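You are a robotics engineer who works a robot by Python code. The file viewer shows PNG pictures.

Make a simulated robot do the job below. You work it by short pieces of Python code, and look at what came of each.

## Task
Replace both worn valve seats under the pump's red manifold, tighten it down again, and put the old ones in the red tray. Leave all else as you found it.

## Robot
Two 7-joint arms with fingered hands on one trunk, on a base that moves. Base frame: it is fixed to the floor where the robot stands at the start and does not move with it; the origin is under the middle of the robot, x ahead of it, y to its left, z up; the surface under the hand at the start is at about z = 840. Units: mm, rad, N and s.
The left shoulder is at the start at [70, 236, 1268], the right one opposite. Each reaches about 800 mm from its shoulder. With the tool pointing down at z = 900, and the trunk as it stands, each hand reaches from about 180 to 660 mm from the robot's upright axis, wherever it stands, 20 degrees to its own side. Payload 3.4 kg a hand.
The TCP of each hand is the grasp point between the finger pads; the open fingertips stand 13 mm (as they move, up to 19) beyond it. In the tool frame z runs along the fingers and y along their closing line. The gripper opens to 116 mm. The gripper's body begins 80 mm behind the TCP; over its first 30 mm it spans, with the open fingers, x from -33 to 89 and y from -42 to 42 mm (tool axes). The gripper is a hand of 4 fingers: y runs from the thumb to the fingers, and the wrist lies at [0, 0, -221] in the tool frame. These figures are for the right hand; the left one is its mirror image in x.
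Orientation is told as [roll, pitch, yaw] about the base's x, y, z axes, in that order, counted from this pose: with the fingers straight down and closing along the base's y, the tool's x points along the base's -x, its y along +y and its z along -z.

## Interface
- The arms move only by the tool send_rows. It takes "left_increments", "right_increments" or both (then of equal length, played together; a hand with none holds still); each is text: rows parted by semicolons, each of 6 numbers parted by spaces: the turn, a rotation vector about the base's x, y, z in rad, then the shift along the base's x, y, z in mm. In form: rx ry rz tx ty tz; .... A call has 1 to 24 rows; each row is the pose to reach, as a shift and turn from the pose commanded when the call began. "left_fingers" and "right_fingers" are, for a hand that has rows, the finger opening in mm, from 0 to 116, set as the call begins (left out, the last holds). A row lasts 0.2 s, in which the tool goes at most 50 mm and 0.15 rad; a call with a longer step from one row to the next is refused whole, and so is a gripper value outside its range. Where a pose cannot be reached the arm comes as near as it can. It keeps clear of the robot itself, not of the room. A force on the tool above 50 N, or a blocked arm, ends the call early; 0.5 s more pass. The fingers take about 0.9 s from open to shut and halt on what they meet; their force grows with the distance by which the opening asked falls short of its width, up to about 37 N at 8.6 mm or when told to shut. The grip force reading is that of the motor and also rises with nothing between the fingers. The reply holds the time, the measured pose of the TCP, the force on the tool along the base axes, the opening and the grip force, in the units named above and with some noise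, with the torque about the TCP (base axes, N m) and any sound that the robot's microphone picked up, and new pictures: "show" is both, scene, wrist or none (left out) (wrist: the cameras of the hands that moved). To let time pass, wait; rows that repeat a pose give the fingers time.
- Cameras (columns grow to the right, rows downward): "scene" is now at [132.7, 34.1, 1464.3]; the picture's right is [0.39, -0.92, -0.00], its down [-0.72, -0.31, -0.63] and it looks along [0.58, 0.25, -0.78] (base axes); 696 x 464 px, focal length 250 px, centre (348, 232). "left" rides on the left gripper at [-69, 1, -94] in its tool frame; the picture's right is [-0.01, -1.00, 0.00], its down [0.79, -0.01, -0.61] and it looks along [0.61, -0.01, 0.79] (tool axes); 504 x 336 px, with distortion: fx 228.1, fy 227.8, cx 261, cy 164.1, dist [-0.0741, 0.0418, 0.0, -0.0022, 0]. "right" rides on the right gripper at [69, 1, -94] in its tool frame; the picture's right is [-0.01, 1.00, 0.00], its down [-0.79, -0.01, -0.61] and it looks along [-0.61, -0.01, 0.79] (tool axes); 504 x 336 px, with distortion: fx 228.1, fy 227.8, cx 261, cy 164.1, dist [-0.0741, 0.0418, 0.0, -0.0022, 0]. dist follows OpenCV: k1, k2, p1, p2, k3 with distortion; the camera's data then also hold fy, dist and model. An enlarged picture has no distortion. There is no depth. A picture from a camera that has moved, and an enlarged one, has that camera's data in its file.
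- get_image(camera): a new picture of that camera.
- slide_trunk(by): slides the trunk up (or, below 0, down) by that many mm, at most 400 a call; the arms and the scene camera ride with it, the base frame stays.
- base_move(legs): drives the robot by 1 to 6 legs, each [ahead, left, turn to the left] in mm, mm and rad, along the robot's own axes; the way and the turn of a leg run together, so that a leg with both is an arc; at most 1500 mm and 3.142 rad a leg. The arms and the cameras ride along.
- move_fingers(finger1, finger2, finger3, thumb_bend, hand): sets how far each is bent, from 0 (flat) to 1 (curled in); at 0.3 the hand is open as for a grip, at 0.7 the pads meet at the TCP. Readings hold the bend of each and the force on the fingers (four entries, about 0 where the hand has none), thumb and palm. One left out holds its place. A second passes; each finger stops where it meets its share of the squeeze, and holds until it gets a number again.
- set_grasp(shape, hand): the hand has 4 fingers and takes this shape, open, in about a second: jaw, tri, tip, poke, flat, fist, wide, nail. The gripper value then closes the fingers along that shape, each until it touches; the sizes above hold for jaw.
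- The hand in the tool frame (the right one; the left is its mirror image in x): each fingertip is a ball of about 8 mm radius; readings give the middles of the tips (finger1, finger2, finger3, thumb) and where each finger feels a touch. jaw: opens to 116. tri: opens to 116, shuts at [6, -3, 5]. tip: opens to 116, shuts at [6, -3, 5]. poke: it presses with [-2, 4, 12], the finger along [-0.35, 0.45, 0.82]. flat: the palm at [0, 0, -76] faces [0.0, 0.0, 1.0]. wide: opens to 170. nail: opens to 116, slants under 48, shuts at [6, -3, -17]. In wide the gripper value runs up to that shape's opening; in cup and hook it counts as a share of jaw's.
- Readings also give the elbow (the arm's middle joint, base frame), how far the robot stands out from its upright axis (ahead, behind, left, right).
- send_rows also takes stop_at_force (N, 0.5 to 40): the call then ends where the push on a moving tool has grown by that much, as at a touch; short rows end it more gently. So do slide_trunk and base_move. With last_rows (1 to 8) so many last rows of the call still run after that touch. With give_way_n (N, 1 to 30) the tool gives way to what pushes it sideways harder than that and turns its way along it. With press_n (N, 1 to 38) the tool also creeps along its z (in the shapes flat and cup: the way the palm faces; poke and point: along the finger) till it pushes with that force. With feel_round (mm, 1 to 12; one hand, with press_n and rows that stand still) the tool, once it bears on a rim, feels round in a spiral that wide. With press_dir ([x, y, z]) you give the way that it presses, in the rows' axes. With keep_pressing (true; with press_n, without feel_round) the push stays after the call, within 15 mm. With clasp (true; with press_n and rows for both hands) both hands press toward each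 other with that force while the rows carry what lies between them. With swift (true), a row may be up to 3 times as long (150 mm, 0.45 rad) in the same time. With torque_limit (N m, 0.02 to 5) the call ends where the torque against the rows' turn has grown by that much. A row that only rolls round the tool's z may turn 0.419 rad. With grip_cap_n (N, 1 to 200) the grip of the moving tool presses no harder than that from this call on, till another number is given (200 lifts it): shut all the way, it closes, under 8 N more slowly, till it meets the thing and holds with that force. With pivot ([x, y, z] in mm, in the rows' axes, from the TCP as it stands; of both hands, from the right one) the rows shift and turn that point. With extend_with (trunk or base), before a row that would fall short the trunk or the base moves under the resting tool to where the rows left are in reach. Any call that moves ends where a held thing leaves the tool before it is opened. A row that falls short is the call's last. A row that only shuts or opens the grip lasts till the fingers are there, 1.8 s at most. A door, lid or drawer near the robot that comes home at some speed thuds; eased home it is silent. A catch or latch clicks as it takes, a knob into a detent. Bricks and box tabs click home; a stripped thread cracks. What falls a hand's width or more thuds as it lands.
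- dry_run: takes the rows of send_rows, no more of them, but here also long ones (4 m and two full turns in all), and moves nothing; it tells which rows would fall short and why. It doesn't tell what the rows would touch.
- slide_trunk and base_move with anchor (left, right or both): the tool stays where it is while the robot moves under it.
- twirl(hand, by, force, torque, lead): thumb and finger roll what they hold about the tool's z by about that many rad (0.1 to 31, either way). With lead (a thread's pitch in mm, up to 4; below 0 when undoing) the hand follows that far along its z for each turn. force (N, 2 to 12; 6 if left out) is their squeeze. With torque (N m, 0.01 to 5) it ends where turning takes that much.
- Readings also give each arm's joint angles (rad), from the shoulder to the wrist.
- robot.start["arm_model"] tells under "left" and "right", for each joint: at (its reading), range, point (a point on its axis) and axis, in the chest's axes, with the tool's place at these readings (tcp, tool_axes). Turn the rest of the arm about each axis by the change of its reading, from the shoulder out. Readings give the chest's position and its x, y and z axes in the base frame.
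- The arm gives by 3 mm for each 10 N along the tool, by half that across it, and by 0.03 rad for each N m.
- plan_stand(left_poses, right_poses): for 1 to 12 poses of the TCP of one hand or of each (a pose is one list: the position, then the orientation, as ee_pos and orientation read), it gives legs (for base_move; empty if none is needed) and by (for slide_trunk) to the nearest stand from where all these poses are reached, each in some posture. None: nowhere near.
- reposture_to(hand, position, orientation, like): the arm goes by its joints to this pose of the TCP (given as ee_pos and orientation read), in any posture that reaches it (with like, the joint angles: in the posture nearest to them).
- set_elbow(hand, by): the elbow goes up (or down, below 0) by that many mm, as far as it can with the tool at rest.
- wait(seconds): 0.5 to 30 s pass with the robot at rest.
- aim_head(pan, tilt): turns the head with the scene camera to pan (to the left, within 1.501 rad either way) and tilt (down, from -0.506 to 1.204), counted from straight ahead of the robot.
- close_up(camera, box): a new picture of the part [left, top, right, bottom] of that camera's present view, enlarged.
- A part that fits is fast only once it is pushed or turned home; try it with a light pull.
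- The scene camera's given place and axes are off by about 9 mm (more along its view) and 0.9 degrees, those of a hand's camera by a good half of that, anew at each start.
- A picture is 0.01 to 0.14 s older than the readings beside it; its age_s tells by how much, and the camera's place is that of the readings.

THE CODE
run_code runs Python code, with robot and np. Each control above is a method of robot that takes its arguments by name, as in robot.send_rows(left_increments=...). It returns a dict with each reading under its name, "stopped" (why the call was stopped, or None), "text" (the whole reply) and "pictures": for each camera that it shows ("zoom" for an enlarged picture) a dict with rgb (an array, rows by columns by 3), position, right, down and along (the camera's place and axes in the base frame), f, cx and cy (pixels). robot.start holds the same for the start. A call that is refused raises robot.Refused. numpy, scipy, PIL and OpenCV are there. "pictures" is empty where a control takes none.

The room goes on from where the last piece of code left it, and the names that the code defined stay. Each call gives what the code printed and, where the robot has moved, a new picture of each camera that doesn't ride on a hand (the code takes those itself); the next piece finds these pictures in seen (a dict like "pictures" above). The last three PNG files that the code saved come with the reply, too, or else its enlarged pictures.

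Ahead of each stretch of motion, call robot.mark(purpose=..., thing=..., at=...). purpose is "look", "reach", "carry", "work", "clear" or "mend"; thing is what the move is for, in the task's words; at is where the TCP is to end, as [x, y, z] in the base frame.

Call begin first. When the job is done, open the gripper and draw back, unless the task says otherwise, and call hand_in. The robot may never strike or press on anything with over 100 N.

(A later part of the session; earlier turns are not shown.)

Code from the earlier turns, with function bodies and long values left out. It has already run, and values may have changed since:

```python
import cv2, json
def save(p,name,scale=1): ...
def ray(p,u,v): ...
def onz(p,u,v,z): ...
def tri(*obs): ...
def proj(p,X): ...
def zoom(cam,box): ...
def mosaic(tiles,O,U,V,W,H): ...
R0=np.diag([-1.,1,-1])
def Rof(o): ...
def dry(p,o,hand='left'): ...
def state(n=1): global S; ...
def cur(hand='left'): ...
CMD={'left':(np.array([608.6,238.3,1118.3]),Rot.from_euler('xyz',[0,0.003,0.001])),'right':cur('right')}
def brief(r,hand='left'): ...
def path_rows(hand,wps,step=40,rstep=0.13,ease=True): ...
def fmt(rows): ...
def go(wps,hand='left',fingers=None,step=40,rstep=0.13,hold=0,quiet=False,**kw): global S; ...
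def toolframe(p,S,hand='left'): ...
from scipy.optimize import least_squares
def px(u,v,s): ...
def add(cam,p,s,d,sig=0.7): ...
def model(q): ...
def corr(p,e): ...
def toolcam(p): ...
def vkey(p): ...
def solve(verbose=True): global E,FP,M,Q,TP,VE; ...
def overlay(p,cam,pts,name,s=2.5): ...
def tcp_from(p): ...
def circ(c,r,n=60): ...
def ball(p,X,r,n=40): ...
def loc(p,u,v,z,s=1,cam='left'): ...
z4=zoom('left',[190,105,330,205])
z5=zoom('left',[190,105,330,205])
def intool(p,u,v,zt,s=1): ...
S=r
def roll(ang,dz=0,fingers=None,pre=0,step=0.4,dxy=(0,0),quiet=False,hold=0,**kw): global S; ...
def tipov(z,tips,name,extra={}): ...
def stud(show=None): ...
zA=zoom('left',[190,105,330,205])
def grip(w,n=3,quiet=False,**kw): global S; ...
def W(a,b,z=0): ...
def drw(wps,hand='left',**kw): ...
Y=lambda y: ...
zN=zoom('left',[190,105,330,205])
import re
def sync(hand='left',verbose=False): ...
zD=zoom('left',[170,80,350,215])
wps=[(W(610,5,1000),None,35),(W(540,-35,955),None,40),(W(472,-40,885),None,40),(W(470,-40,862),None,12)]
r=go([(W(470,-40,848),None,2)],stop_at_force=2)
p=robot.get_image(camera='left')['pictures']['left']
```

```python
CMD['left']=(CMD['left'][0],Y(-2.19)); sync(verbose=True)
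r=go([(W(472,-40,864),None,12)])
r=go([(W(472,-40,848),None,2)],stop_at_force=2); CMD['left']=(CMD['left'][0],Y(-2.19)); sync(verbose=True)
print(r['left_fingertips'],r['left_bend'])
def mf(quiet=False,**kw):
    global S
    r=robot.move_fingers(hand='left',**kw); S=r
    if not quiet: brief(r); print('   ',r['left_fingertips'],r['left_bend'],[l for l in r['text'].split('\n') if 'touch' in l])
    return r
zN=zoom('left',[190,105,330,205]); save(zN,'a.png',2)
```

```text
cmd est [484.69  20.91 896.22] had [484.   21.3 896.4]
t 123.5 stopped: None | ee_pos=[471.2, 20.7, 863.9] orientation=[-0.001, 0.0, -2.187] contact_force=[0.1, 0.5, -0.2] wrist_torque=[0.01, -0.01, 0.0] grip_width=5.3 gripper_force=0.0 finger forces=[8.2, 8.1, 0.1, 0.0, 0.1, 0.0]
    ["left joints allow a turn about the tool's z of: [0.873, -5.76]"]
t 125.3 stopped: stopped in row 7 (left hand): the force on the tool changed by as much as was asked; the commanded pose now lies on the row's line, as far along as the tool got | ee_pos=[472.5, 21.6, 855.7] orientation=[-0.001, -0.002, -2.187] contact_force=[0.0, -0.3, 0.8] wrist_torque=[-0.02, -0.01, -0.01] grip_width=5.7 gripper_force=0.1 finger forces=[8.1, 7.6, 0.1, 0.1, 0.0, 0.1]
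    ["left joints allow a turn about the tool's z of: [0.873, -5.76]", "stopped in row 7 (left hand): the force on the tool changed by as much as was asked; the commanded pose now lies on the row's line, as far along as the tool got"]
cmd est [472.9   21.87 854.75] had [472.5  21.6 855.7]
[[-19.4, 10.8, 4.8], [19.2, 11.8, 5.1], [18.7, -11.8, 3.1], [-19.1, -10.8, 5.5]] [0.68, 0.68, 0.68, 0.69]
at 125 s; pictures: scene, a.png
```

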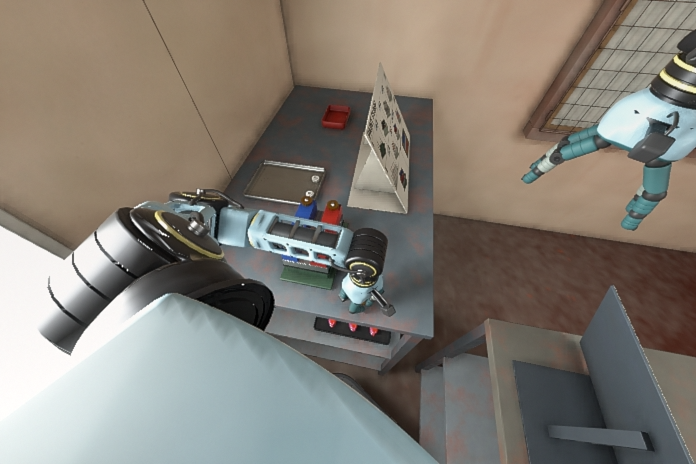

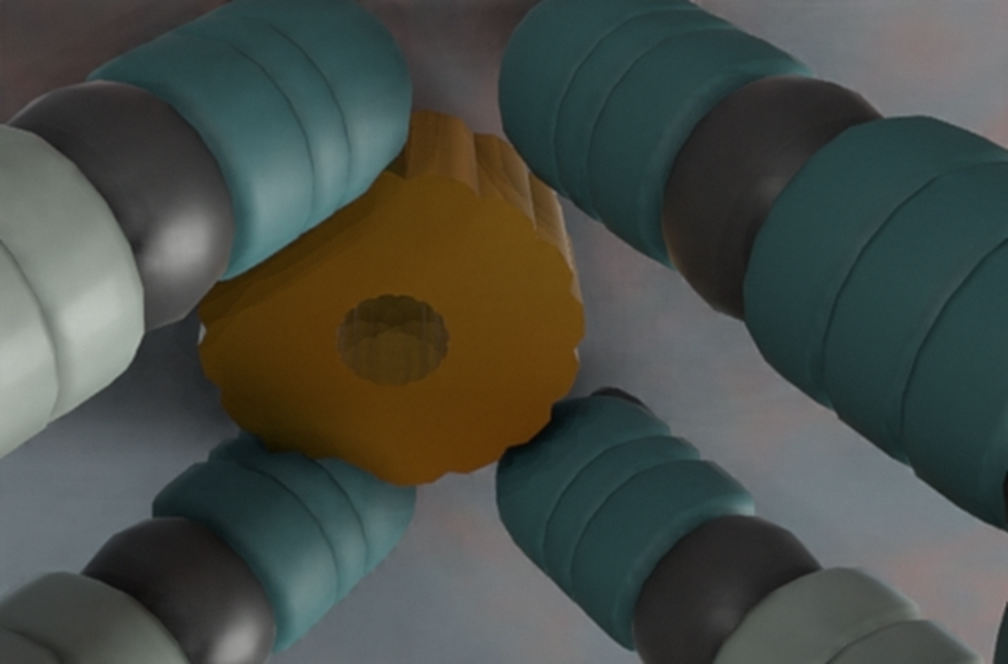

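```python
r=mf(thumb_bend=0.72)
r=mf(finger1=0.6,finger3=0.6)
zN=zoom('left',[190,105,330,205]); save(zN,'a.png',2)
```

```text
t 126.7 stopped: None | ee_pos=[472.8, 21.6, 855.8] orientation=[-0.001, 0.0, -2.187] contact_force=[0.2, 0.6, 0.1] wrist_torque=[-0.01, -0.02, -0.01] grip_width=2.9 gripper_force=7.7 finger forces=[7.5, 7.7, 0.0, 0.0, 0.1, 0.0]
    [[-19.9, 11.6, 3.3], [19.2, 11.8, 5.1], [18.7, -11.8, 3.1], [-18.7, -5.8, 2.1]] [0.68, 0.67, 0.68, 0.69] ['left_touch: [[-14.2, 11.1, 4.4], [13.2, 11.4, 5.0], -, -]']
t 128.1 stopped: None | ee_pos=[472.0, 21.2, 856.1] orientation=[-0.001, -0.002, -2.187] contact_force=[0.7, 0.3, 0.6] wrist_torque=[-0.03, 0.02, -0.02] grip_width=12.9 gripper_force=1.8 finger forces=[2.0, 1.4, 0.0, 0.0, 0.8, 0.0]
    [[-19.2, 21.6, 4.0], [19.2, 11.8, 5.1], [19.4, -21.8, 4.5], [-18.0, -6.1, 2.9]] [0.6, 0.67, 0.6, 0.73] ['left_touch: [[-12.3, 19.1, 4.5], [11.8, 10.6, 4.9], -, [-13.3, -1.1, 2.8]]']
at 128 s; pictures: scene, a.png
```

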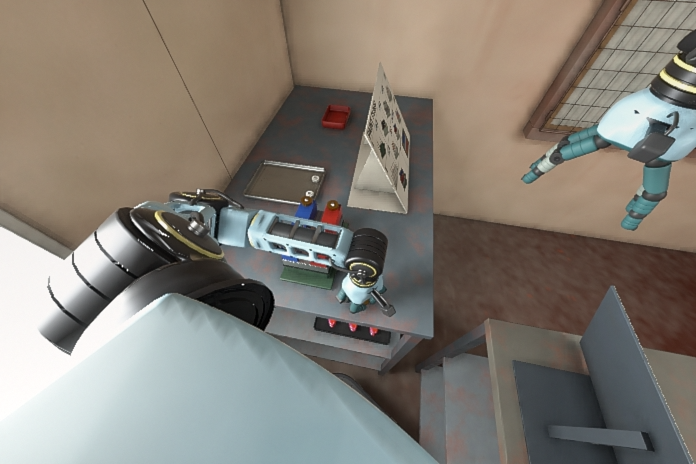

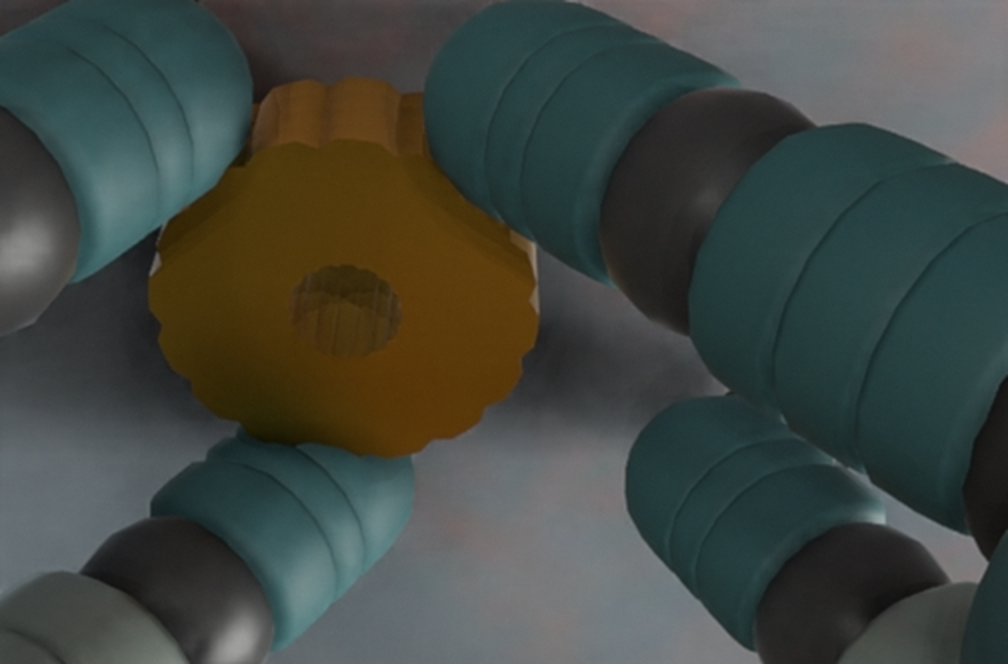

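```python
r=mf(finger1=0.5,thumb_bend=0.6)
r=mf(finger2=0.52)
zN=zoom('left',[170,95,330,205]); save(zN,'a.png',2); print(tcp_from(zN))
```

```text
t 129.1 stopped: None | ee_pos=[472.0, 21.4, 856.0] orientation=[-0.001, 0.0, -2.187] contact_force=[-0.1, 0.4, -0.3] wrist_torque=[0.0, -0.01, -0.01] grip_width=46.5 gripper_force=0.1 finger forces=[0.1, 0.0, 0.0, 0.0, 0.0, 0.0]
    [[-19.1, 36.3, 4.8], [19.2, 11.8, 5.1], [19.4, -21.8, 4.5], [-18.2, -23.7, 4.5]] [0.5, 0.67, 0.6, 0.59] []
t 130.0 stopped: None | ee_pos=[472.0, 21.4, 856.0] orientation=[-0.001, 0.0, -2.187] contact_force=[0.3, -0.4, 0.2] wrist_torque=[0.02, -0.01, 0.0] grip_width=45.3 gripper_force=0.0 finger forces=[0.0, 0.0, 0.0, 0.1, 0.0, 0.1]
    [[-19.1, 36.3, 4.8], [19.0, 32.9, 4.5], [19.4, -21.8, 4.5], [-18.4, -22.8, 5.4]] [0.5, 0.53, 0.6, 0.59] []
(array([473.01428583,  20.83324063, 858.01639926]), array([ 3.72437050e-04, -2.57176273e-03, -2.19115377e+00]))
at 130 s; pictures: scene, a.png
```

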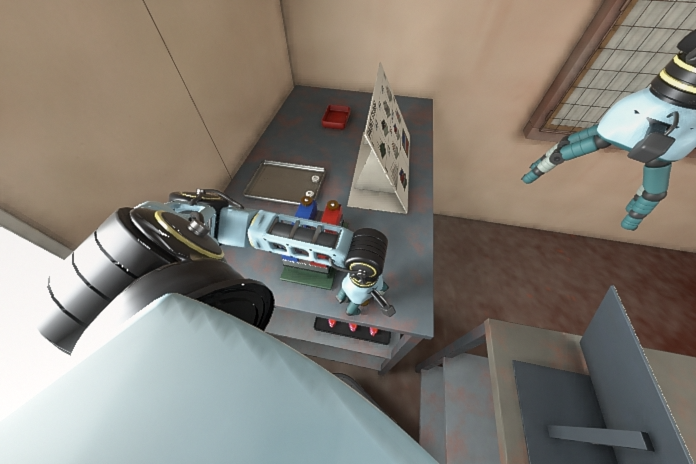

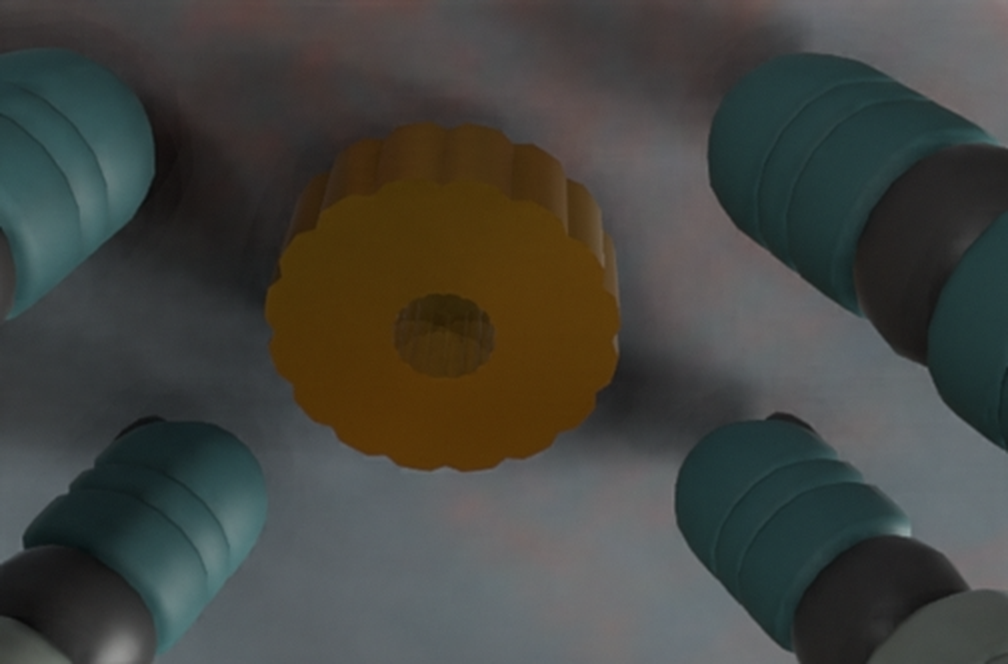

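```python
def circ_tool(p,pts,R,s):
    """centre in the tool frame of a level circle of radius R from rim pixels"""
    def f(x):
        P=np.array([intool(p,u,v,x[2],s) for u,v in pts]); return np.hypot(P[:,0]-x[0],P[:,1]-x[1])-R
    o=least_squares(f,[0,0,0.]); return o.x,o.fun
c,e=circ_tool(zN,[(266,312),(620,318),(420,182),(465,182),(425,469),(470,470),(268,345),(619,350)],15.2,2); print(c,e)
def tool2w(c,pos=None,yaw=None):
    pos=np.array(S['left_ee_pos']) if pos is None else pos
    return pos+Rof(S['left_orientation'])@np.array(c)
NUTN=tool2w(c,np.array([472.3,21.3,856.2])); print(NUTN)
robot.mark(purpose='reach',thing='far thumb nut of the red manifold',at=[647,159,970])
r=go([(W(474,-40,885),None,15)],quiet=True)
wps=[(W(540,-35,960),None,40),(W(610,10,1005),None,40),([646.8,158.3,1000],None,35),([646.8,158.3,988],None,12)]
r=go(wps,fingers=26,hold=1); print(r['left_joint angles'],r['left_elbow'],r['left_fingertips'])
zF=zoom('left',[190,90,330,190]); overlay(zF,'left',{'RF':M['RF']-[0,0,5]},'b.png'); print(tcp_from(zF))
```

```text
[-3.0892965   6.9758176   1.02096634] [ 0.04405134  0.09761325 -0.15366332 -0.00204969 -0.0796841  -0.0666883
  0.1136727   0.04275921]
[476.20654611  14.74787135 855.17205835]
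t 133.5 stopped: None | ee_pos=[646.7, 159.8, 988.8] orientation=[-0.002, -0.003, -2.191] contact_force=[0.0, 0.1, 0.1] wrist_torque=[-0.01, 0.03, -0.01] grip_width=26.3 gripper_force=0.1 finger forces=[0.1, 0.0, 0.0, 0.1, 0.0, 0.0]
    ["left joints allow a turn about the tool's z of: [0.0, -5.934]"]
[0.513, 1.332, -0.572, 1.946, -1.782, 1.602, -2.869] [431.6, 378.8, 1210.4] [[-19.0, 21.2, 5.4], [18.9, 21.2, 5.7], [18.5, -21.1, 4.6], [-18.1, -20.6, 5.5]]
(array([645.63645552, 160.65924351, 989.37153925]), array([-1.54270075e-03, -3.27898049e-03, -2.18937929e+00]))
at 133 s; pictures: scene, b.png
```

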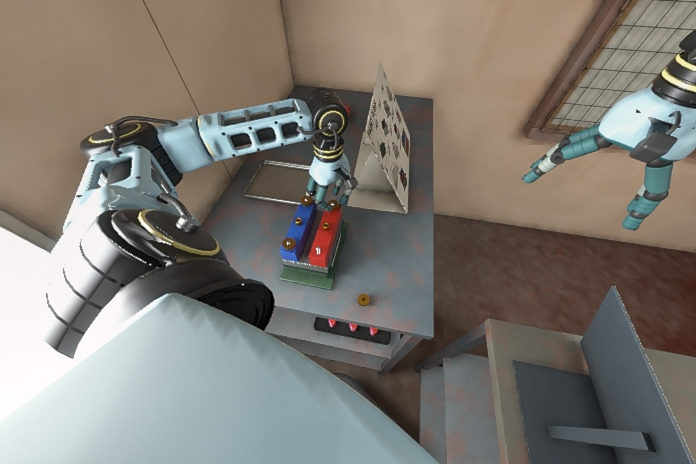

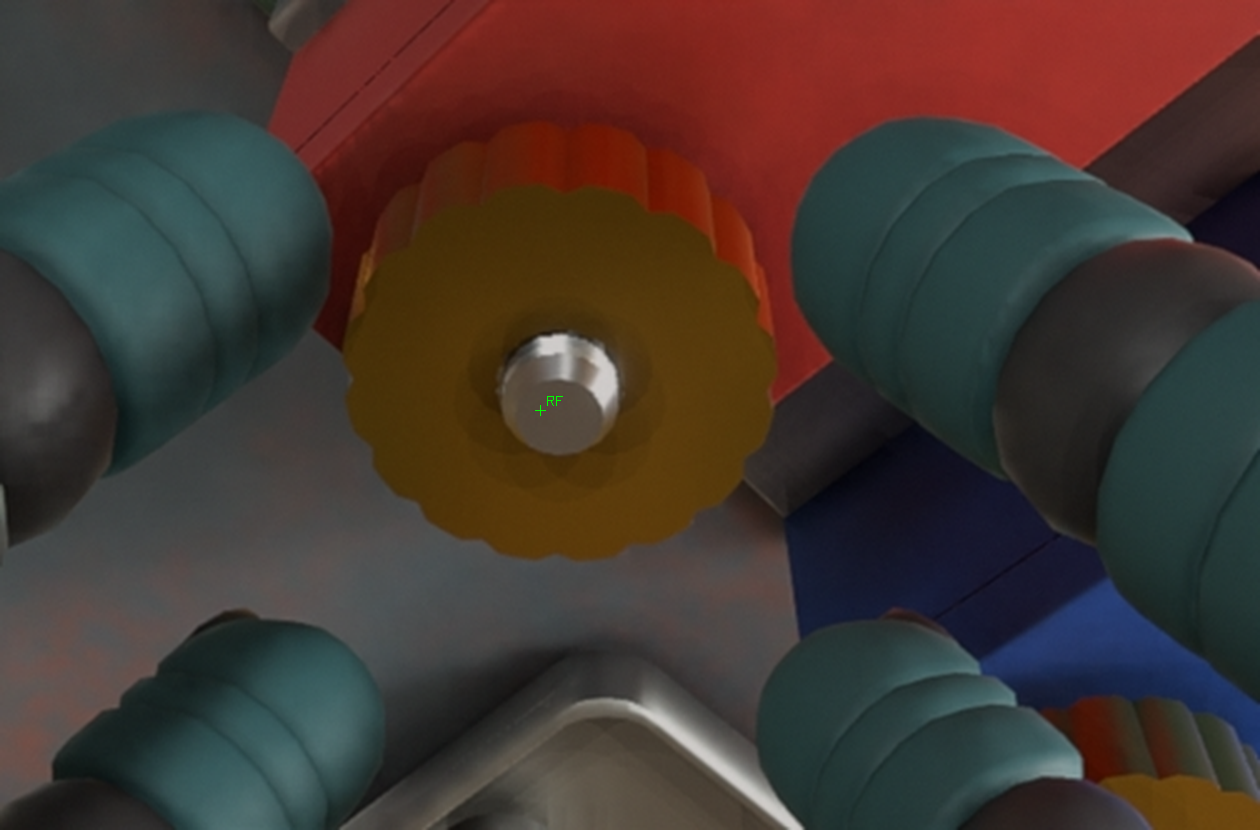

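```python
c5,e=circ_tool(z5,[(306,410),(305,465),(794,435),(520,240),(590,242),(530,636),(600,635)],15.2,2.5); print(c5,e.round(2))
cF,e=circ_tool(zF,[(343,355),(346,400),(777,368),(530,185),(605,190),(530,558),(600,560)],15.2,2.5); print(cF,e.round(2))
print(tool2w(cF), intool(zF,560,415,cF[2]-4.1,2.5), intool(z5,549,495,c5[2]-4.1,2.5))
```

```text
[-0.69272093  1.46948201 -3.56327698] [-0.13 -0.01 -0.16  0.07  0.1  -0.    0.13]
[-2.07333399  1.23273969 17.15156812] [ 0.02 -0.04 -0.04  0.07 -0.04 -0.09  0.12]
[646.44030996 157.37440246 971.65229789] [-2.27954764  1.20109046 13.05156812] [-0.74960257  1.44307145 -7.66327698]
at 133 s; pictures: none, as the robot has not moved
```

```python
def zfor(p,u,v,c,R,s):
    zs=np.linspace(c[2],c[2]+25,251); d=[abs(np.hypot(*(intool(p,u,v,z,s)[:2]-c[:2]))-R) for z in zs]; return zs[int(np.argmin(d))]-c[2]
print(zfor(zF,535,122,cF,15.2,2.5),zfor(z5,530,156,c5,15.2,2.5),zfor(zN,425,122,c,15.2,2))
for z in (6,8,10,12,14):
    a=intool(z4,320,410,z+13,2.5); b=intool(z4,803,408,z+13,2.5); print(z,np.linalg.norm(a-b))
c4,e=circ_tool(z4,[(328,300),(330,340),(779,320),(525,130),(590,133),(550,511),(620,500)],15.2,2.5); print(c4,e.round(2))
```

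```text
10.200000000000003 10.100000000000001 10.5
6 36.384327057532275
8 37.01837099993778
10 37.65241494234328
12 38.286458884748775
14 38.92050282715429
[-0.51716325  1.58637732 10.31458479] [ 0.01 -0.05  0.02  0.03 -0.02  0.17 -0.16]
at 133 s; pictures: none, as the robot has not moved
```

```python
for R in (15.0,15.2,15.4):
    c5,_=circ_tool(z5,[(306,410),(305,465),(794,435),(520,240),(590,242),(530,636),(600,635)],R,2.5)
    c4,_=circ_tool(z4,[(328,300),(330,340),(779,320),(525,130),(590,133),(550,511),(620,500)],R,2.5)
    cA,_=circ_tool(zA,[(324,415),(326,460),(804,425),(540,241),(600,242),(540,628),(600,629)],R,2.5)
    cF,_=circ_tool(zF,[(343,355),(346,400),(777,368),(530,185),(605,190),(530,558),(600,560)],R,2.5)
    f=lambda c,p,y:(np.array(p)+Rof([0,0,y])@c).round(2)
    print(R,f(c5,[512.1,139.2,968.9],0.128),f(c4,[511.7,140.2,982.5],0.129),f(cA,[511.0,140.6,971.5],-2.527),f(cF,[646.4,160,989.3],-2.19),cA.round(2),cF.round(2))
```

```text
15.0 [513.51 140.81 973.68] [512.92 141.91 973.58] [511.09 139.97 974.1 ] [645.65 156.9  973.63] [-0.29  0.57 -2.6 ] [-2.97  1.19 15.67]
15.2 [512.6  140.75 972.46] [512.01 141.84 972.19] [511.87 140.47 972.86] [646.2  157.6  972.15] [ 0.64  0.61 -1.36] [-2.07  1.23 17.15]
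15.4 [511.69 140.68 971.25] [511.1  141.77 970.79] [512.65 140.97 971.62] [646.76 158.3  970.66] [ 1.57  0.65 -0.12] [-1.18  1.28 18.64]
at 133 s; pictures: none, as the robot has not moved
```

```python
r=go([([646.5,156.5,978],None,10),([646.5,156.5,970.7],None,4)],hold=1)
robot.mark(purpose='work',thing='far thumb nut of the red manifold',at=[646,158,974])
r=roll(0.12,0,fingers=6,pre=1,step=0.04,hold=2); print(r['left_fingertips'])
zG=zoom('left',[190,105,330,205]); save(zG,'a.png',2)
```

```text
t 134.6 stopped: None | ee_pos=[646.8, 156.6, 970.3] orientation=[-0.002, -0.003, -2.189] contact_force=[-0.1, -0.6, -0.4] wrist_torque=[-0.01, 0.01, 0.04] grip_width=26.3 gripper_force=0.1 finger forces=[0.0, 0.0, 0.0, 0.0, 0.0, 0.1]
    ["left joints allow a turn about the tool's z of: [0.0, -6.109]"]
t 137.0 stopped: None | ee_pos=[646.2, 156.1, 970.0] orientation=[-0.002, 0.003, -2.064] contact_force=[0.0, 2.6, -0.4] wrist_torque=[0.05, -0.01, -0.02] grip_width=8.4 gripper_force=12.6 finger forces=[11.7, 9.0, 12.9, 0.1, 0.0, 0.0]
    ["left joints allow a turn about the tool's z of: [0.175, -5.934]"]
   j7 [0.492, 1.302, -0.595, 1.934, -1.826, 1.578, -2.738]
[[-18.9, 5.0, 1.7], [18.3, 8.2, 2.4], [18.9, -9.9, 2.3], [-18.5, -7.5, 2.5]]
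at 137 s; pictures: scene, a.png
```

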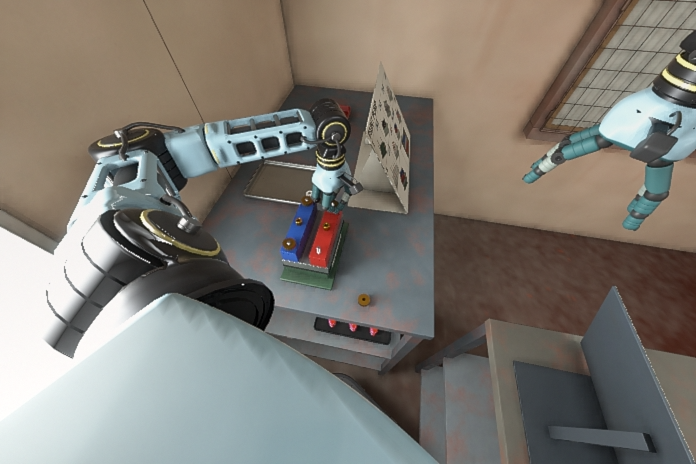

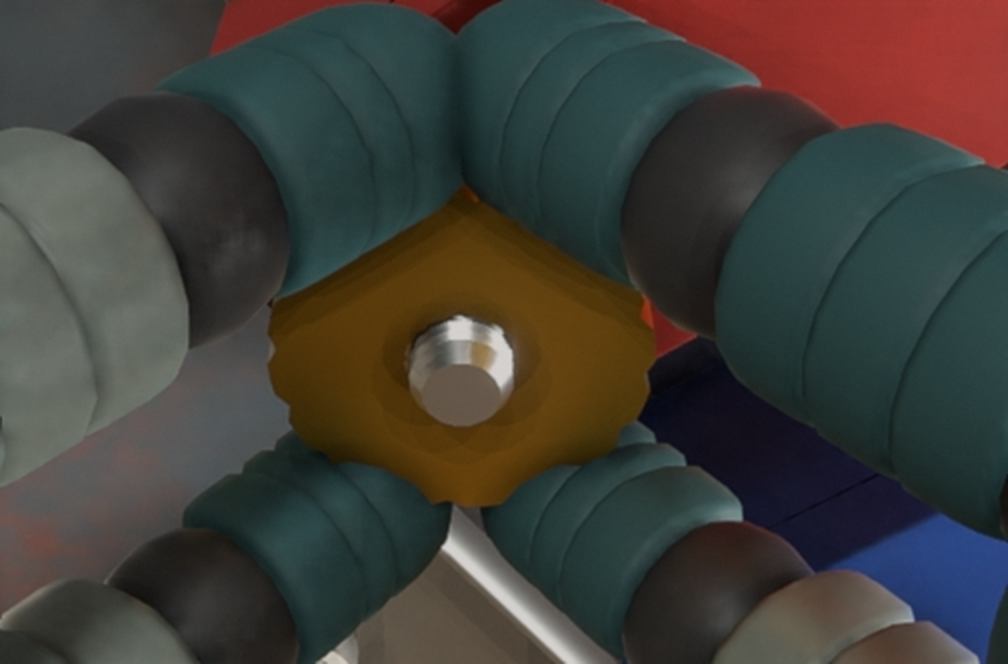

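```python
r=roll(5.5,1.1,dxy=(0,0.7))
for i in range(3):
    r=roll(-5.6,0,fingers=24,pre=1,quiet=True)
    if i==0: save(zoom('left',[190,105,330,205]),'a.png',2)
    r=roll(5.6,1.1,fingers=6,pre=1)
r=roll(-5.6,0,fingers=24,pre=1)
zG=zoom('left',[190,105,330,205]); save(zG,'b.png',2.5)
```

```text
t 140.4 stopped: None | ee_pos=[645.6, 157.7, 971.0] orientation=[0.002, 0.002, -2.848] contact_force=[-0.1, 2.7, -0.1] wrist_torque=[0.04, -0.06, -0.02] grip_width=9.2 gripper_force=13.3 finger forces=[14.8, 10.6, 13.3, 0.0, 0.0, 0.0]
    ["left joints allow a turn about the tool's z of: [5.76, -0.349]"]
   j7 [0.209, 1.061, -0.176, 1.939, -2.026, 1.791, 2.676]
t 148.8 stopped: None | ee_pos=[645.1, 156.8, 973.4] orientation=[0.001, 0.004, -2.849] contact_force=[0.7, 1.1, 0.1] wrist_torque=[-0.01, 0.01, -0.01] grip_width=5.1 gripper_force=1.1 finger forces=[2.7, 1.6, 4.2, 0.0, 1.7, 0.0]
    ["left joints allow a turn about the tool's z of: [5.76, -0.349]"]
   j7 [0.218, 1.065, -0.175, 1.943, -2.021, 1.803, 2.676]
t 157.4 stopped: None | ee_pos=[646.5, 157.3, 974.3] orientation=[-0.004, 0.006, -2.852] contact_force=[1.3, 1.1, 3.0] wrist_torque=[0.01, 0.01, -0.04] grip_width=6.0 gripper_force=0.8 finger forces=[4.1, 3.2, 4.2, 0.0, 2.7, 0.1]
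    ["left joints allow a turn about the tool's z of: [5.76, -0.349]"]
   j7 [0.227, 1.077, -0.187, 1.941, -2.011, 1.794, 2.681]
t 165.8 stopped: None | ee_pos=[647.4, 156.7, 975.5] orientation=[0.0, 0.004, -2.852] contact_force=[-1.3, 0.7, 1.6] wrist_torque=[0.0, 0.04, -0.02] grip_width=4.8 gripper_force=0.7 finger forces=[2.3, 1.1, 2.2, 0.0, 1.7, 0.1]
    ["left joints allow a turn about the tool's z of: [5.76, -0.349]"]
   j7 [0.234, 1.087, -0.199, 1.939, -2.0, 1.785, 2.683]
t 170.0 stopped: None | ee_pos=[647.7, 156.3, 975.1] orientation=[-0.001, 0.002, -2.169] contact_force=[0.2, -0.3, 0.3] wrist_torque=[0.01, -0.01, 0.03] grip_width=25.5 gripper_force=0.1 finger forces=[0.0, 0.1, 0.0, 0.0, 0.0, 0.0]
    ["left joints allow a turn about the tool's z of: [0.175, -5.934]"]
   j7 [0.52, 1.319, -0.621, 1.937, -1.808, 1.567, -2.841]
at 170 s; pictures: scene, a.png, b.png
```

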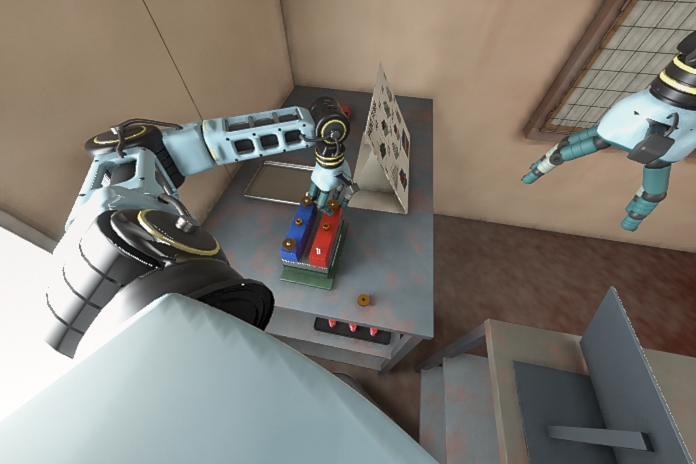

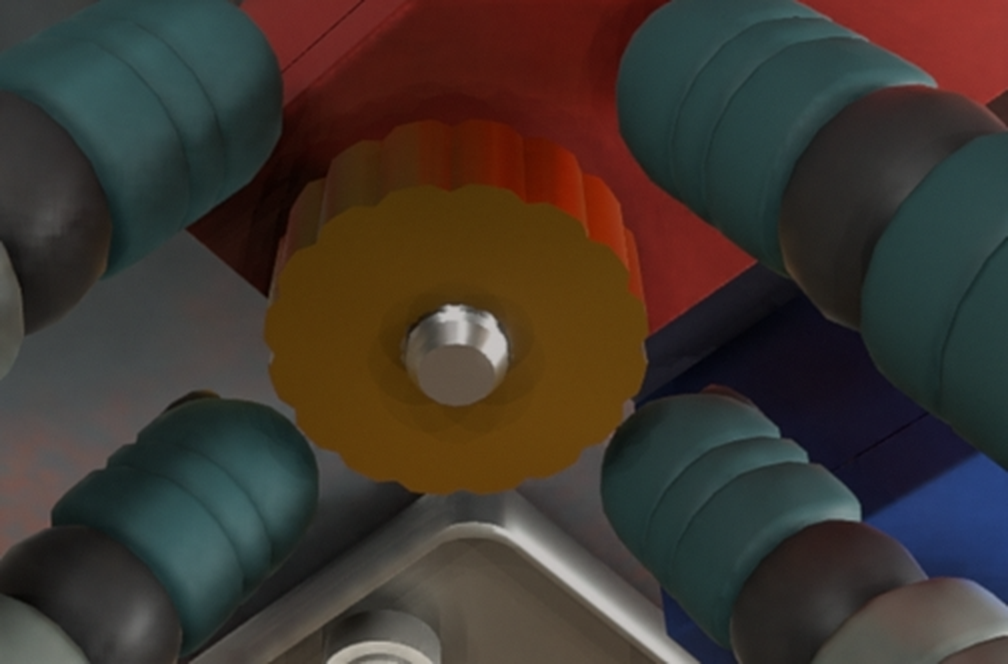

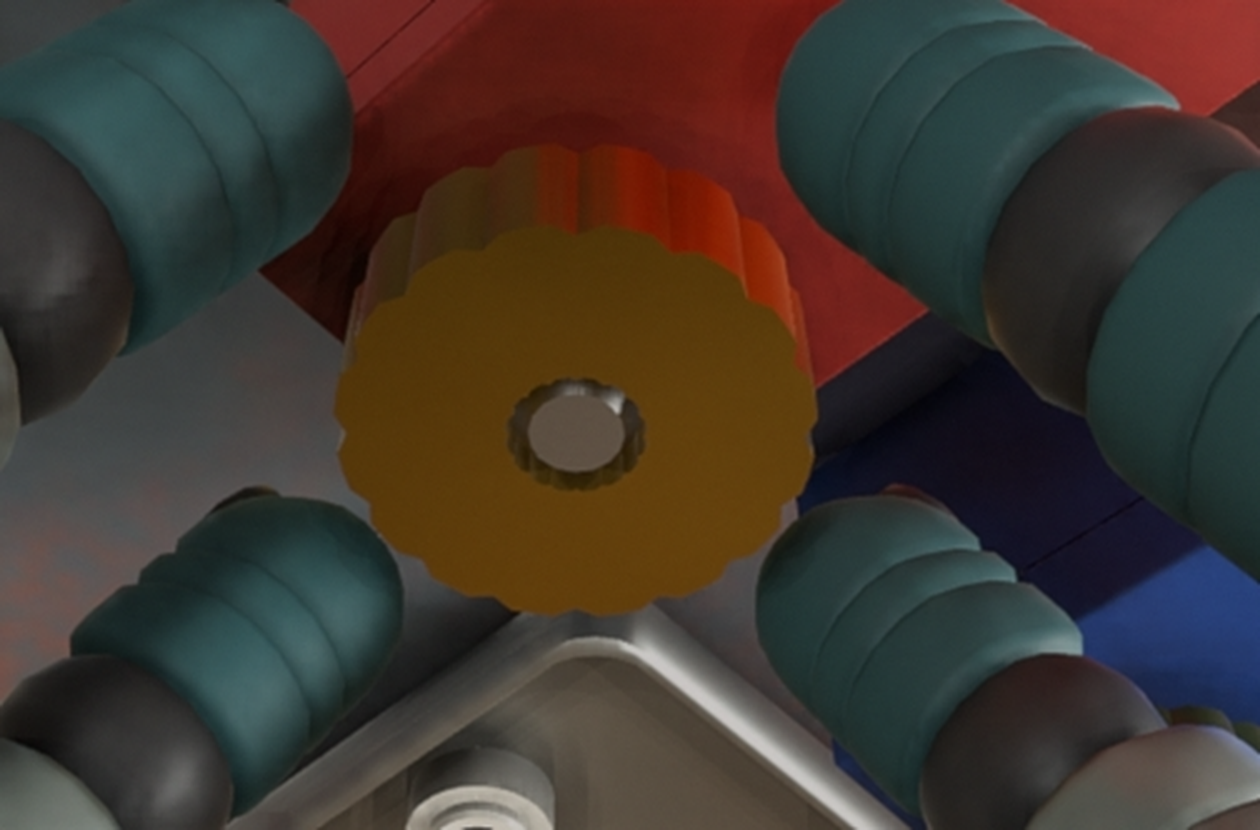

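```python
cG,_=circ_tool(zG,[(334,410),(337,455),(818,420),(545,226),(615,227),(545,614),(610,614)],15.2,2.5); print(cG)
r=mf(finger1=0.7,finger2=0.7,finger3=0.7,thumb_bend=0.7)
r=roll(3.6,0.9)
robot.mark(purpose='carry',thing='far thumb nut of the red manifold',at=W(545,-40,856).round().tolist())
p0=CMD['left'][0]
r=go([(p0+[0,0,20],None,4)],stop_at_force=4); print(r['left_fingertips'])
zD=zoom('left',[170,80,350,215]); save(zD,'a.png',2)
```

```text
[-0.19161149 -0.08670352 -0.90167508]
t 171.3 stopped: None | ee_pos=[647.5, 156.8, 975.2] orientation=[-0.002, 0.002, -2.164] contact_force=[-0.2, 0.7, -0.3] wrist_torque=[0.04, 0.01, 0.01] grip_width=1.0 gripper_force=13.9 finger forces=[7.3, 5.8, 9.9, 0.0, 4.1, 0.0]
    [[-18.2, 7.0, 4.9], [18.9, 8.1, 5.0], [18.9, -9.6, 5.8], [-19.0, -8.2, 4.9]] [0.7, 0.7, 0.69, 0.7] ['left_touch: [[-13.7, 6.0, 4.9], [14.3, 6.3, 5.5], [14.3, -5.9, 6.1], [-12.5, -4.7, 5.4]]']
t 173.8 stopped: None | ee_pos=[646.0, 158.7, 976.9] orientation=[-0.006, 0.002, 1.436] contact_force=[0.1, 3.9, 3.4] wrist_torque=[0.08, -0.02, 0.02] grip_width=2.3 gripper_force=10.5 finger forces=[5.3, 3.9, 5.2, 0.0, 7.2, 0.0]
    ["left joints allow a turn about the tool's z of: [3.665, -2.443]"]
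   j7 [0.342, 1.243, -0.389, 1.944, -1.873, 1.649, 0.74]
t 175.4 stopped: None | ee_pos=[646.9, 157.2, 996.3] orientation=[-0.003, 0.004, 1.433] contact_force=[0.4, 0.1, -1.4] wrist_torque=[0.0, 0.0, 0.04] grip_width=3.4 gripper_force=5.0 finger forces=[2.6, 2.8, 2.8, 0.1, 2.7, 0.1]
    ["left joints allow a turn about the tool's z of: [3.665, -2.269]"]
[[-19.9, 10.8, 5.3], [18.7, 9.9, 5.3], [18.5, -8.9, 4.9], [-18.9, -8.0, 5.4]]
at 175 s; pictures: scene, a.png
```

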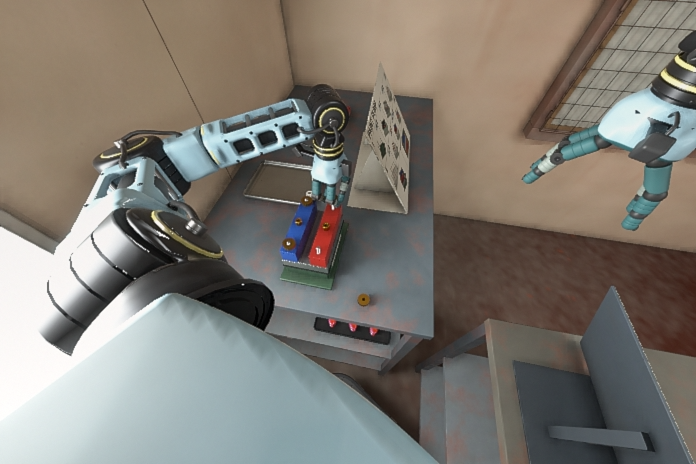

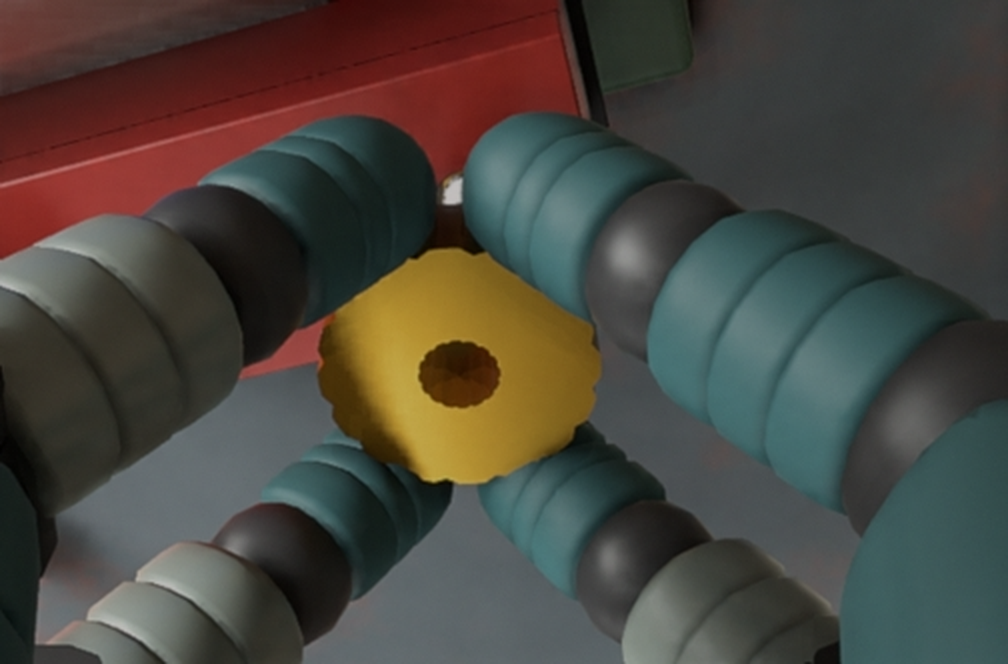

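```python
wps=[(W(630,10,998),Y(1.15),30),(W(570,-38,950),Y(0.85),35),(W(550,-45,885),Y(0.6),35),(W(550,-45,863),None,12)]
r=go(wps)
assert not r['stopped']
r=go([(W(550,-45,849),None,2)],stop_at_force=2); CMD['left']=(CMD['left'][0],Y(0.6)); sync(verbose=True)
r=mf(finger1=0.58,finger3=0.58)
r=mf(finger2=0.58,thumb_bend=0.58)
zN2=zoom('left',[170,95,330,205]); save(zN2,'a.png',2); print(tcp_from(zN2))
```

```text
t 177.9 stopped: None | ee_pos=[550.5, 26.6, 862.1] orientation=[-0.002, 0.008, 0.604] contact_force=[-0.1, -0.2, -0.7] wrist_torque=[0.04, 0.03, 0.01] grip_width=1.9 gripper_force=11.4 finger forces=[5.2, 4.3, 6.7, 0.1, 5.9, 0.1]
    ["left joints allow a turn about the tool's z of: [3.491, -3.142]"]
t 179.6 stopped: stopped in row 6 (left hand): the force on the tool changed by as much as was asked; the commanded pose now lies on the row's line, as far along as the tool got | ee_pos=[551.6, 27.6, 854.1] orientation=[-0.002, 0.006, 0.605] contact_force=[-0.4, 0.6, -0.1] wrist_torque=[-0.01, 0.01, 0.0] grip_width=3.1 gripper_force=4.7 finger forces=[2.8, 3.3, 1.7, 0.0, 1.6, 0.1]
    ["left joints allow a turn about the tool's z of: [3.491, -3.142]", "stopped in row 6 (left hand): the force on the tool changed by as much as was asked; the commanded pose now lies on the row's line, as far along as the tool got"]
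cmd est [550.63  26.99 855.55] had [551.6  27.6 854.1]
t 181.0 stopped: None | ee_pos=[551.3, 27.7, 854.3] orientation=[-0.002, 0.006, 0.605] contact_force=[-0.2, -0.9, -1.3] wrist_torque=[-0.02, 0.02, 0.0] grip_width=18.6 gripper_force=3.1 finger forces=[0.0, 3.0, 0.1, 0.1, 2.9, 0.0]
    [[-19.1, 26.2, 4.1], [19.1, 13.5, 4.0], [18.6, -25.5, 5.2], [-16.6, -6.4, 5.4]] [0.57, 0.66, 0.58, 0.7] ['left_touch: [-, [14.2, 10.1, 3.5], -, [-13.2, -3.3, 3.7]]']
t 182.0 stopped: None | ee_pos=[551.3, 27.6, 854.5] orientation=[-0.002, 0.006, 0.605] contact_force=[-0.4, -0.1, -1.1] wrist_torque=[-0.01, 0.0, 0.0] grip_width=39.3 gripper_force=0.1 finger forces=[0.0, 0.1, 0.0, 0.0, 0.0, 0.1]
    [[-18.9, 26.7, 4.3], [18.8, 27.6, 4.3], [18.4, -26.5, 5.1], [-18.3, -27.9, 4.4]] [0.57, 0.57, 0.57, 0.56] []
(array([552.40731784,  26.15577993, 856.51191859]), array([-0.00103278,  0.00595921,  0.60217118]))
at 182 s; pictures: scene, a.png
```

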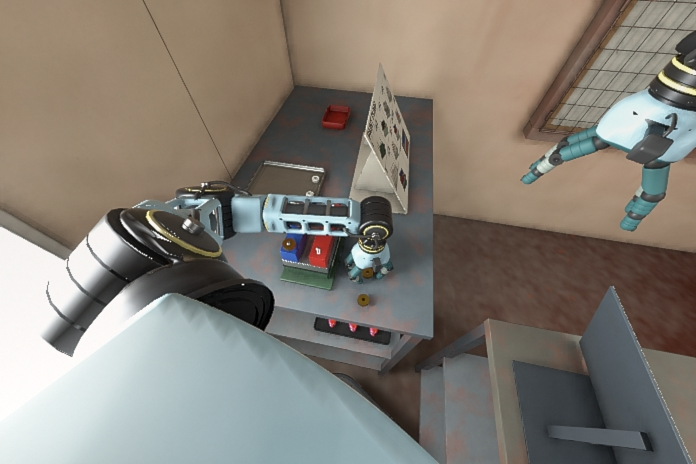

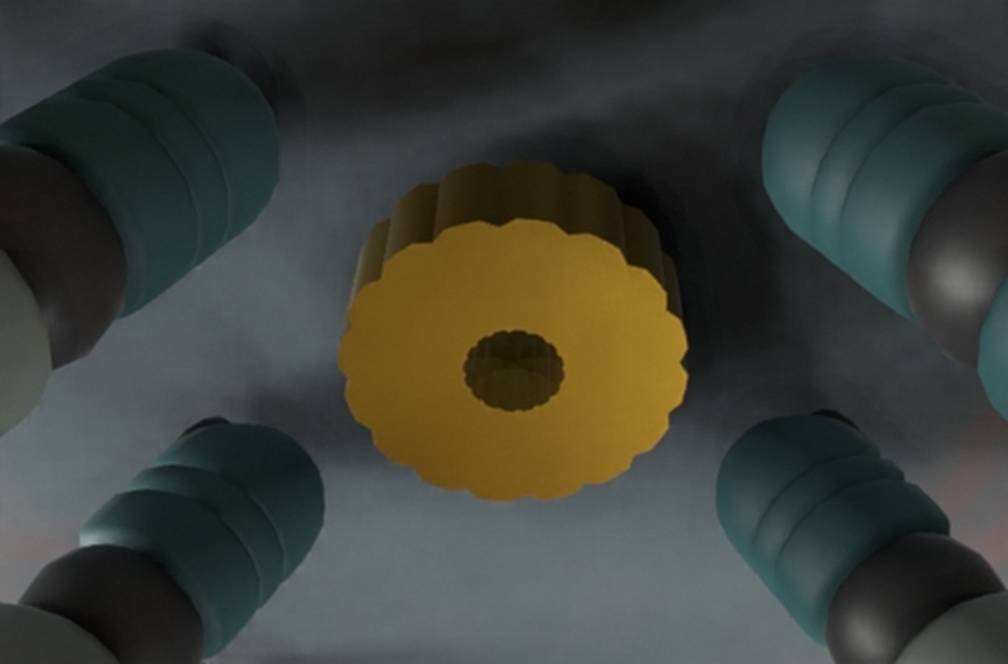

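```python
c,e=circ_tool(zN2,[(339,355),(688,345),(688,378),(478,220),(530,218),(490,499),(545,498)],15.2,2); print(c,e.round(2))
NUTF=tool2w(c,np.array([551.5,27.2,855])); print(NUTF)
robot.mark(purpose='reach',thing='red manifold',at=[579.2,149.3,953])
r=go([(W(550,-45,885),None,15)],quiet=True)
wps=[(W(565,-35,965),Y(0.4),40),(W(585,15,1000),Y(0.2),30),([579.2,149.3,998],Y(0.128),30),([579.2,149.3,985],None,13)]
r=go(wps,fingers=47,hold=1); print(r['left_joint angles'],r['left_elbow'],r['left_fingertips'])
zM=zoom('left',[130,20,400,260]); save(zM,'a.png',2.5); print(tcp_from(zM))
zM2=zoom('left',[200,100,325,200]); save(zM2,'b.png',2.5)
```

```text
[-0.23494784  0.89573805  0.13413096] [ 0.05  0.02  0.04 -0.04 -0.02  0.03 -0.08]
[551.1832626   28.06968748 854.86267061]
t 185.5 stopped: None | ee_pos=[579.2, 148.7, 985.6] orientation=[-0.002, 0.006, 0.13] contact_force=[-0.3, -0.2, -0.1] wrist_torque=[0.02, 0.0, 0.0] grip_width=46.8 gripper_force=0.1 finger forces=[0.0, 0.0, 0.0, 0.0, 0.0, 0.0]
    ["left joints allow a turn about the tool's z of: [2.618, -3.316]"]
[0.443, 1.538, -0.641, 2.22, -1.71, 1.433, -0.368] [409.2, 396.4, 1252.8] [[-18.9, 31.5, 5.1], [18.6, 31.4, 4.9], [18.7, -31.9, 5.5], [-17.2, -31.5, 4.2]]
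(array([578.90703444, 148.90411801, 986.18884679]), array([-0.00030318,  0.00556738,  0.12715113]))
at 185 s; pictures: scene, a.png, b.png
```

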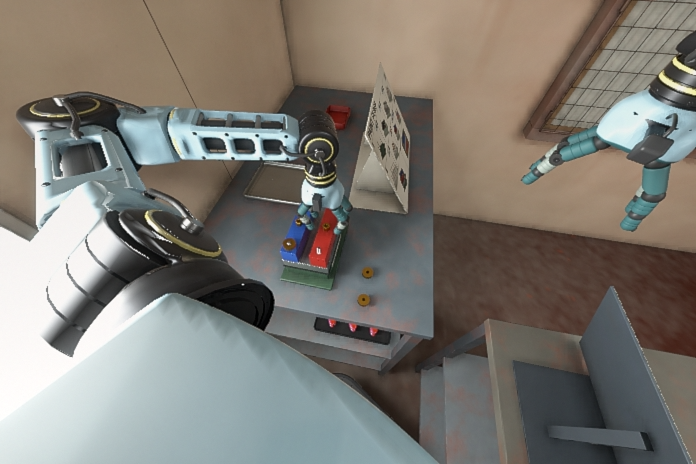

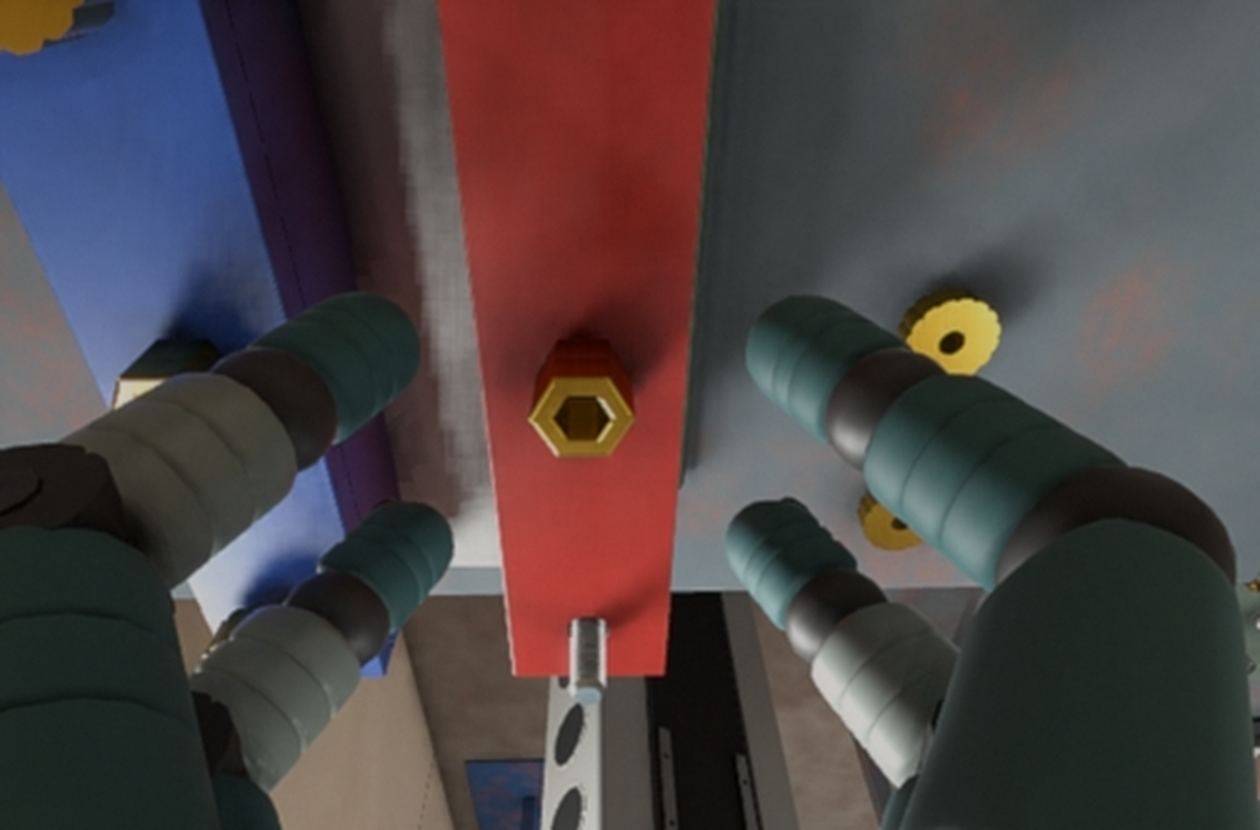

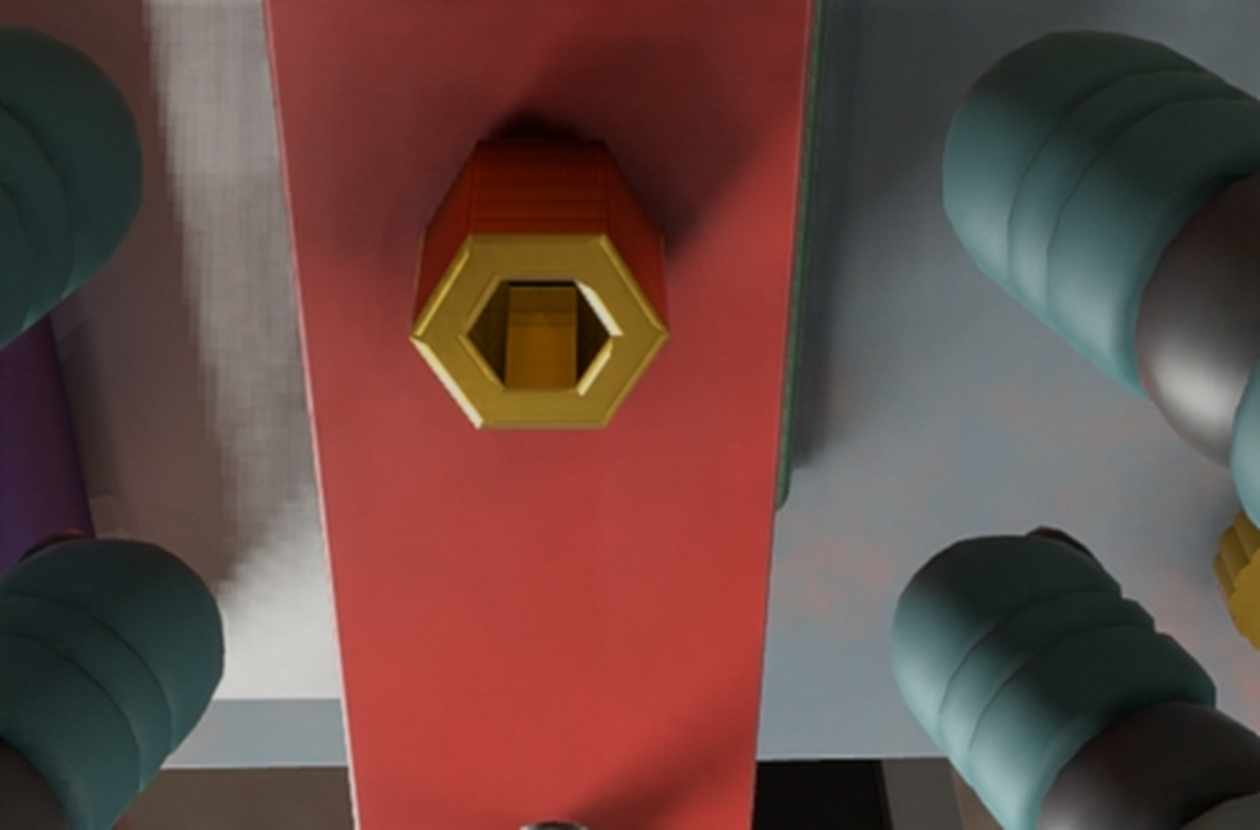

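```python
h=intool(zM2,540,336,985.8-972.5,2.5); print('port',h, 'edges',[intool(zM,u,v,985.8-958.5,2.5).round(1) for u,v in [(440,0),(716,0),(514,675),(666,675)]], 'stud',intool(zM,589,695,985.8-976,2.5))
r=go([([579.2,149.8,964],None,11)],quiet=True)
r=go([([579.2,149.8,952],None,4)],stop_at_force=3)
assert not r['stopped']
r=grip(28,1)
zMg=zoom('left',[130,60,400,280]); save(zMg,'a.png',2.5); print(tcp_from(zMg))
```

```text
port [-1.72390676  1.16819786 13.3       ] edges [array([-59.5,  19.8,  27.3]), array([-59.8, -17.6,  27.3]), array([82.2, 20.1, 27.3]), array([ 82.4, -18. ,  27.3])] stud [67.49585607  0.89347632  9.8       ]
t 187.5 stopped: None | ee_pos=[579.6, 149.6, 951.3] orientation=[-0.002, 0.006, 0.13] contact_force=[0.8, -0.3, -0.2] wrist_torque=[0.0, -0.01, 0.01] grip_width=46.8 gripper_force=0.0 finger forces=[0.1, 0.1, 0.1, 0.0, 0.1, 0.0]
    ["left joints allow a turn about the tool's z of: [2.618, -3.316]"]
t 188.9 stopped: None | ee_pos=[579.2, 149.3, 951.0] orientation=[-0.002, 0.006, 0.13] contact_force=[0.2, -0.3, 0.4] wrist_torque=[0.04, 0.0, 0.02] grip_width=34.0 gripper_force=26.9 finger forces=[25.4, 25.0, 23.9, 0.1, 27.4, 0.0]
    ["left joints allow a turn about the tool's z of: [2.618, -3.316]"]
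    [[-19.5, 22.5, 4.3], [18.8, 23.3, 3.3], [19.1, -24.0, 4.4], [-17.6, -24.4, 4.3]] ['left_touch: [[-18.9, 18.4, 3.6], [19.0, 18.3, 3.5], [19.4, -18.8, 4.0], [-17.3, -19.1, 3.5]]']
(array([578.15645386, 149.85932778, 953.00273828]), array([0.00062992, 0.00726403, 0.12866468]))
at 189 s; pictures: scene, a.png
```

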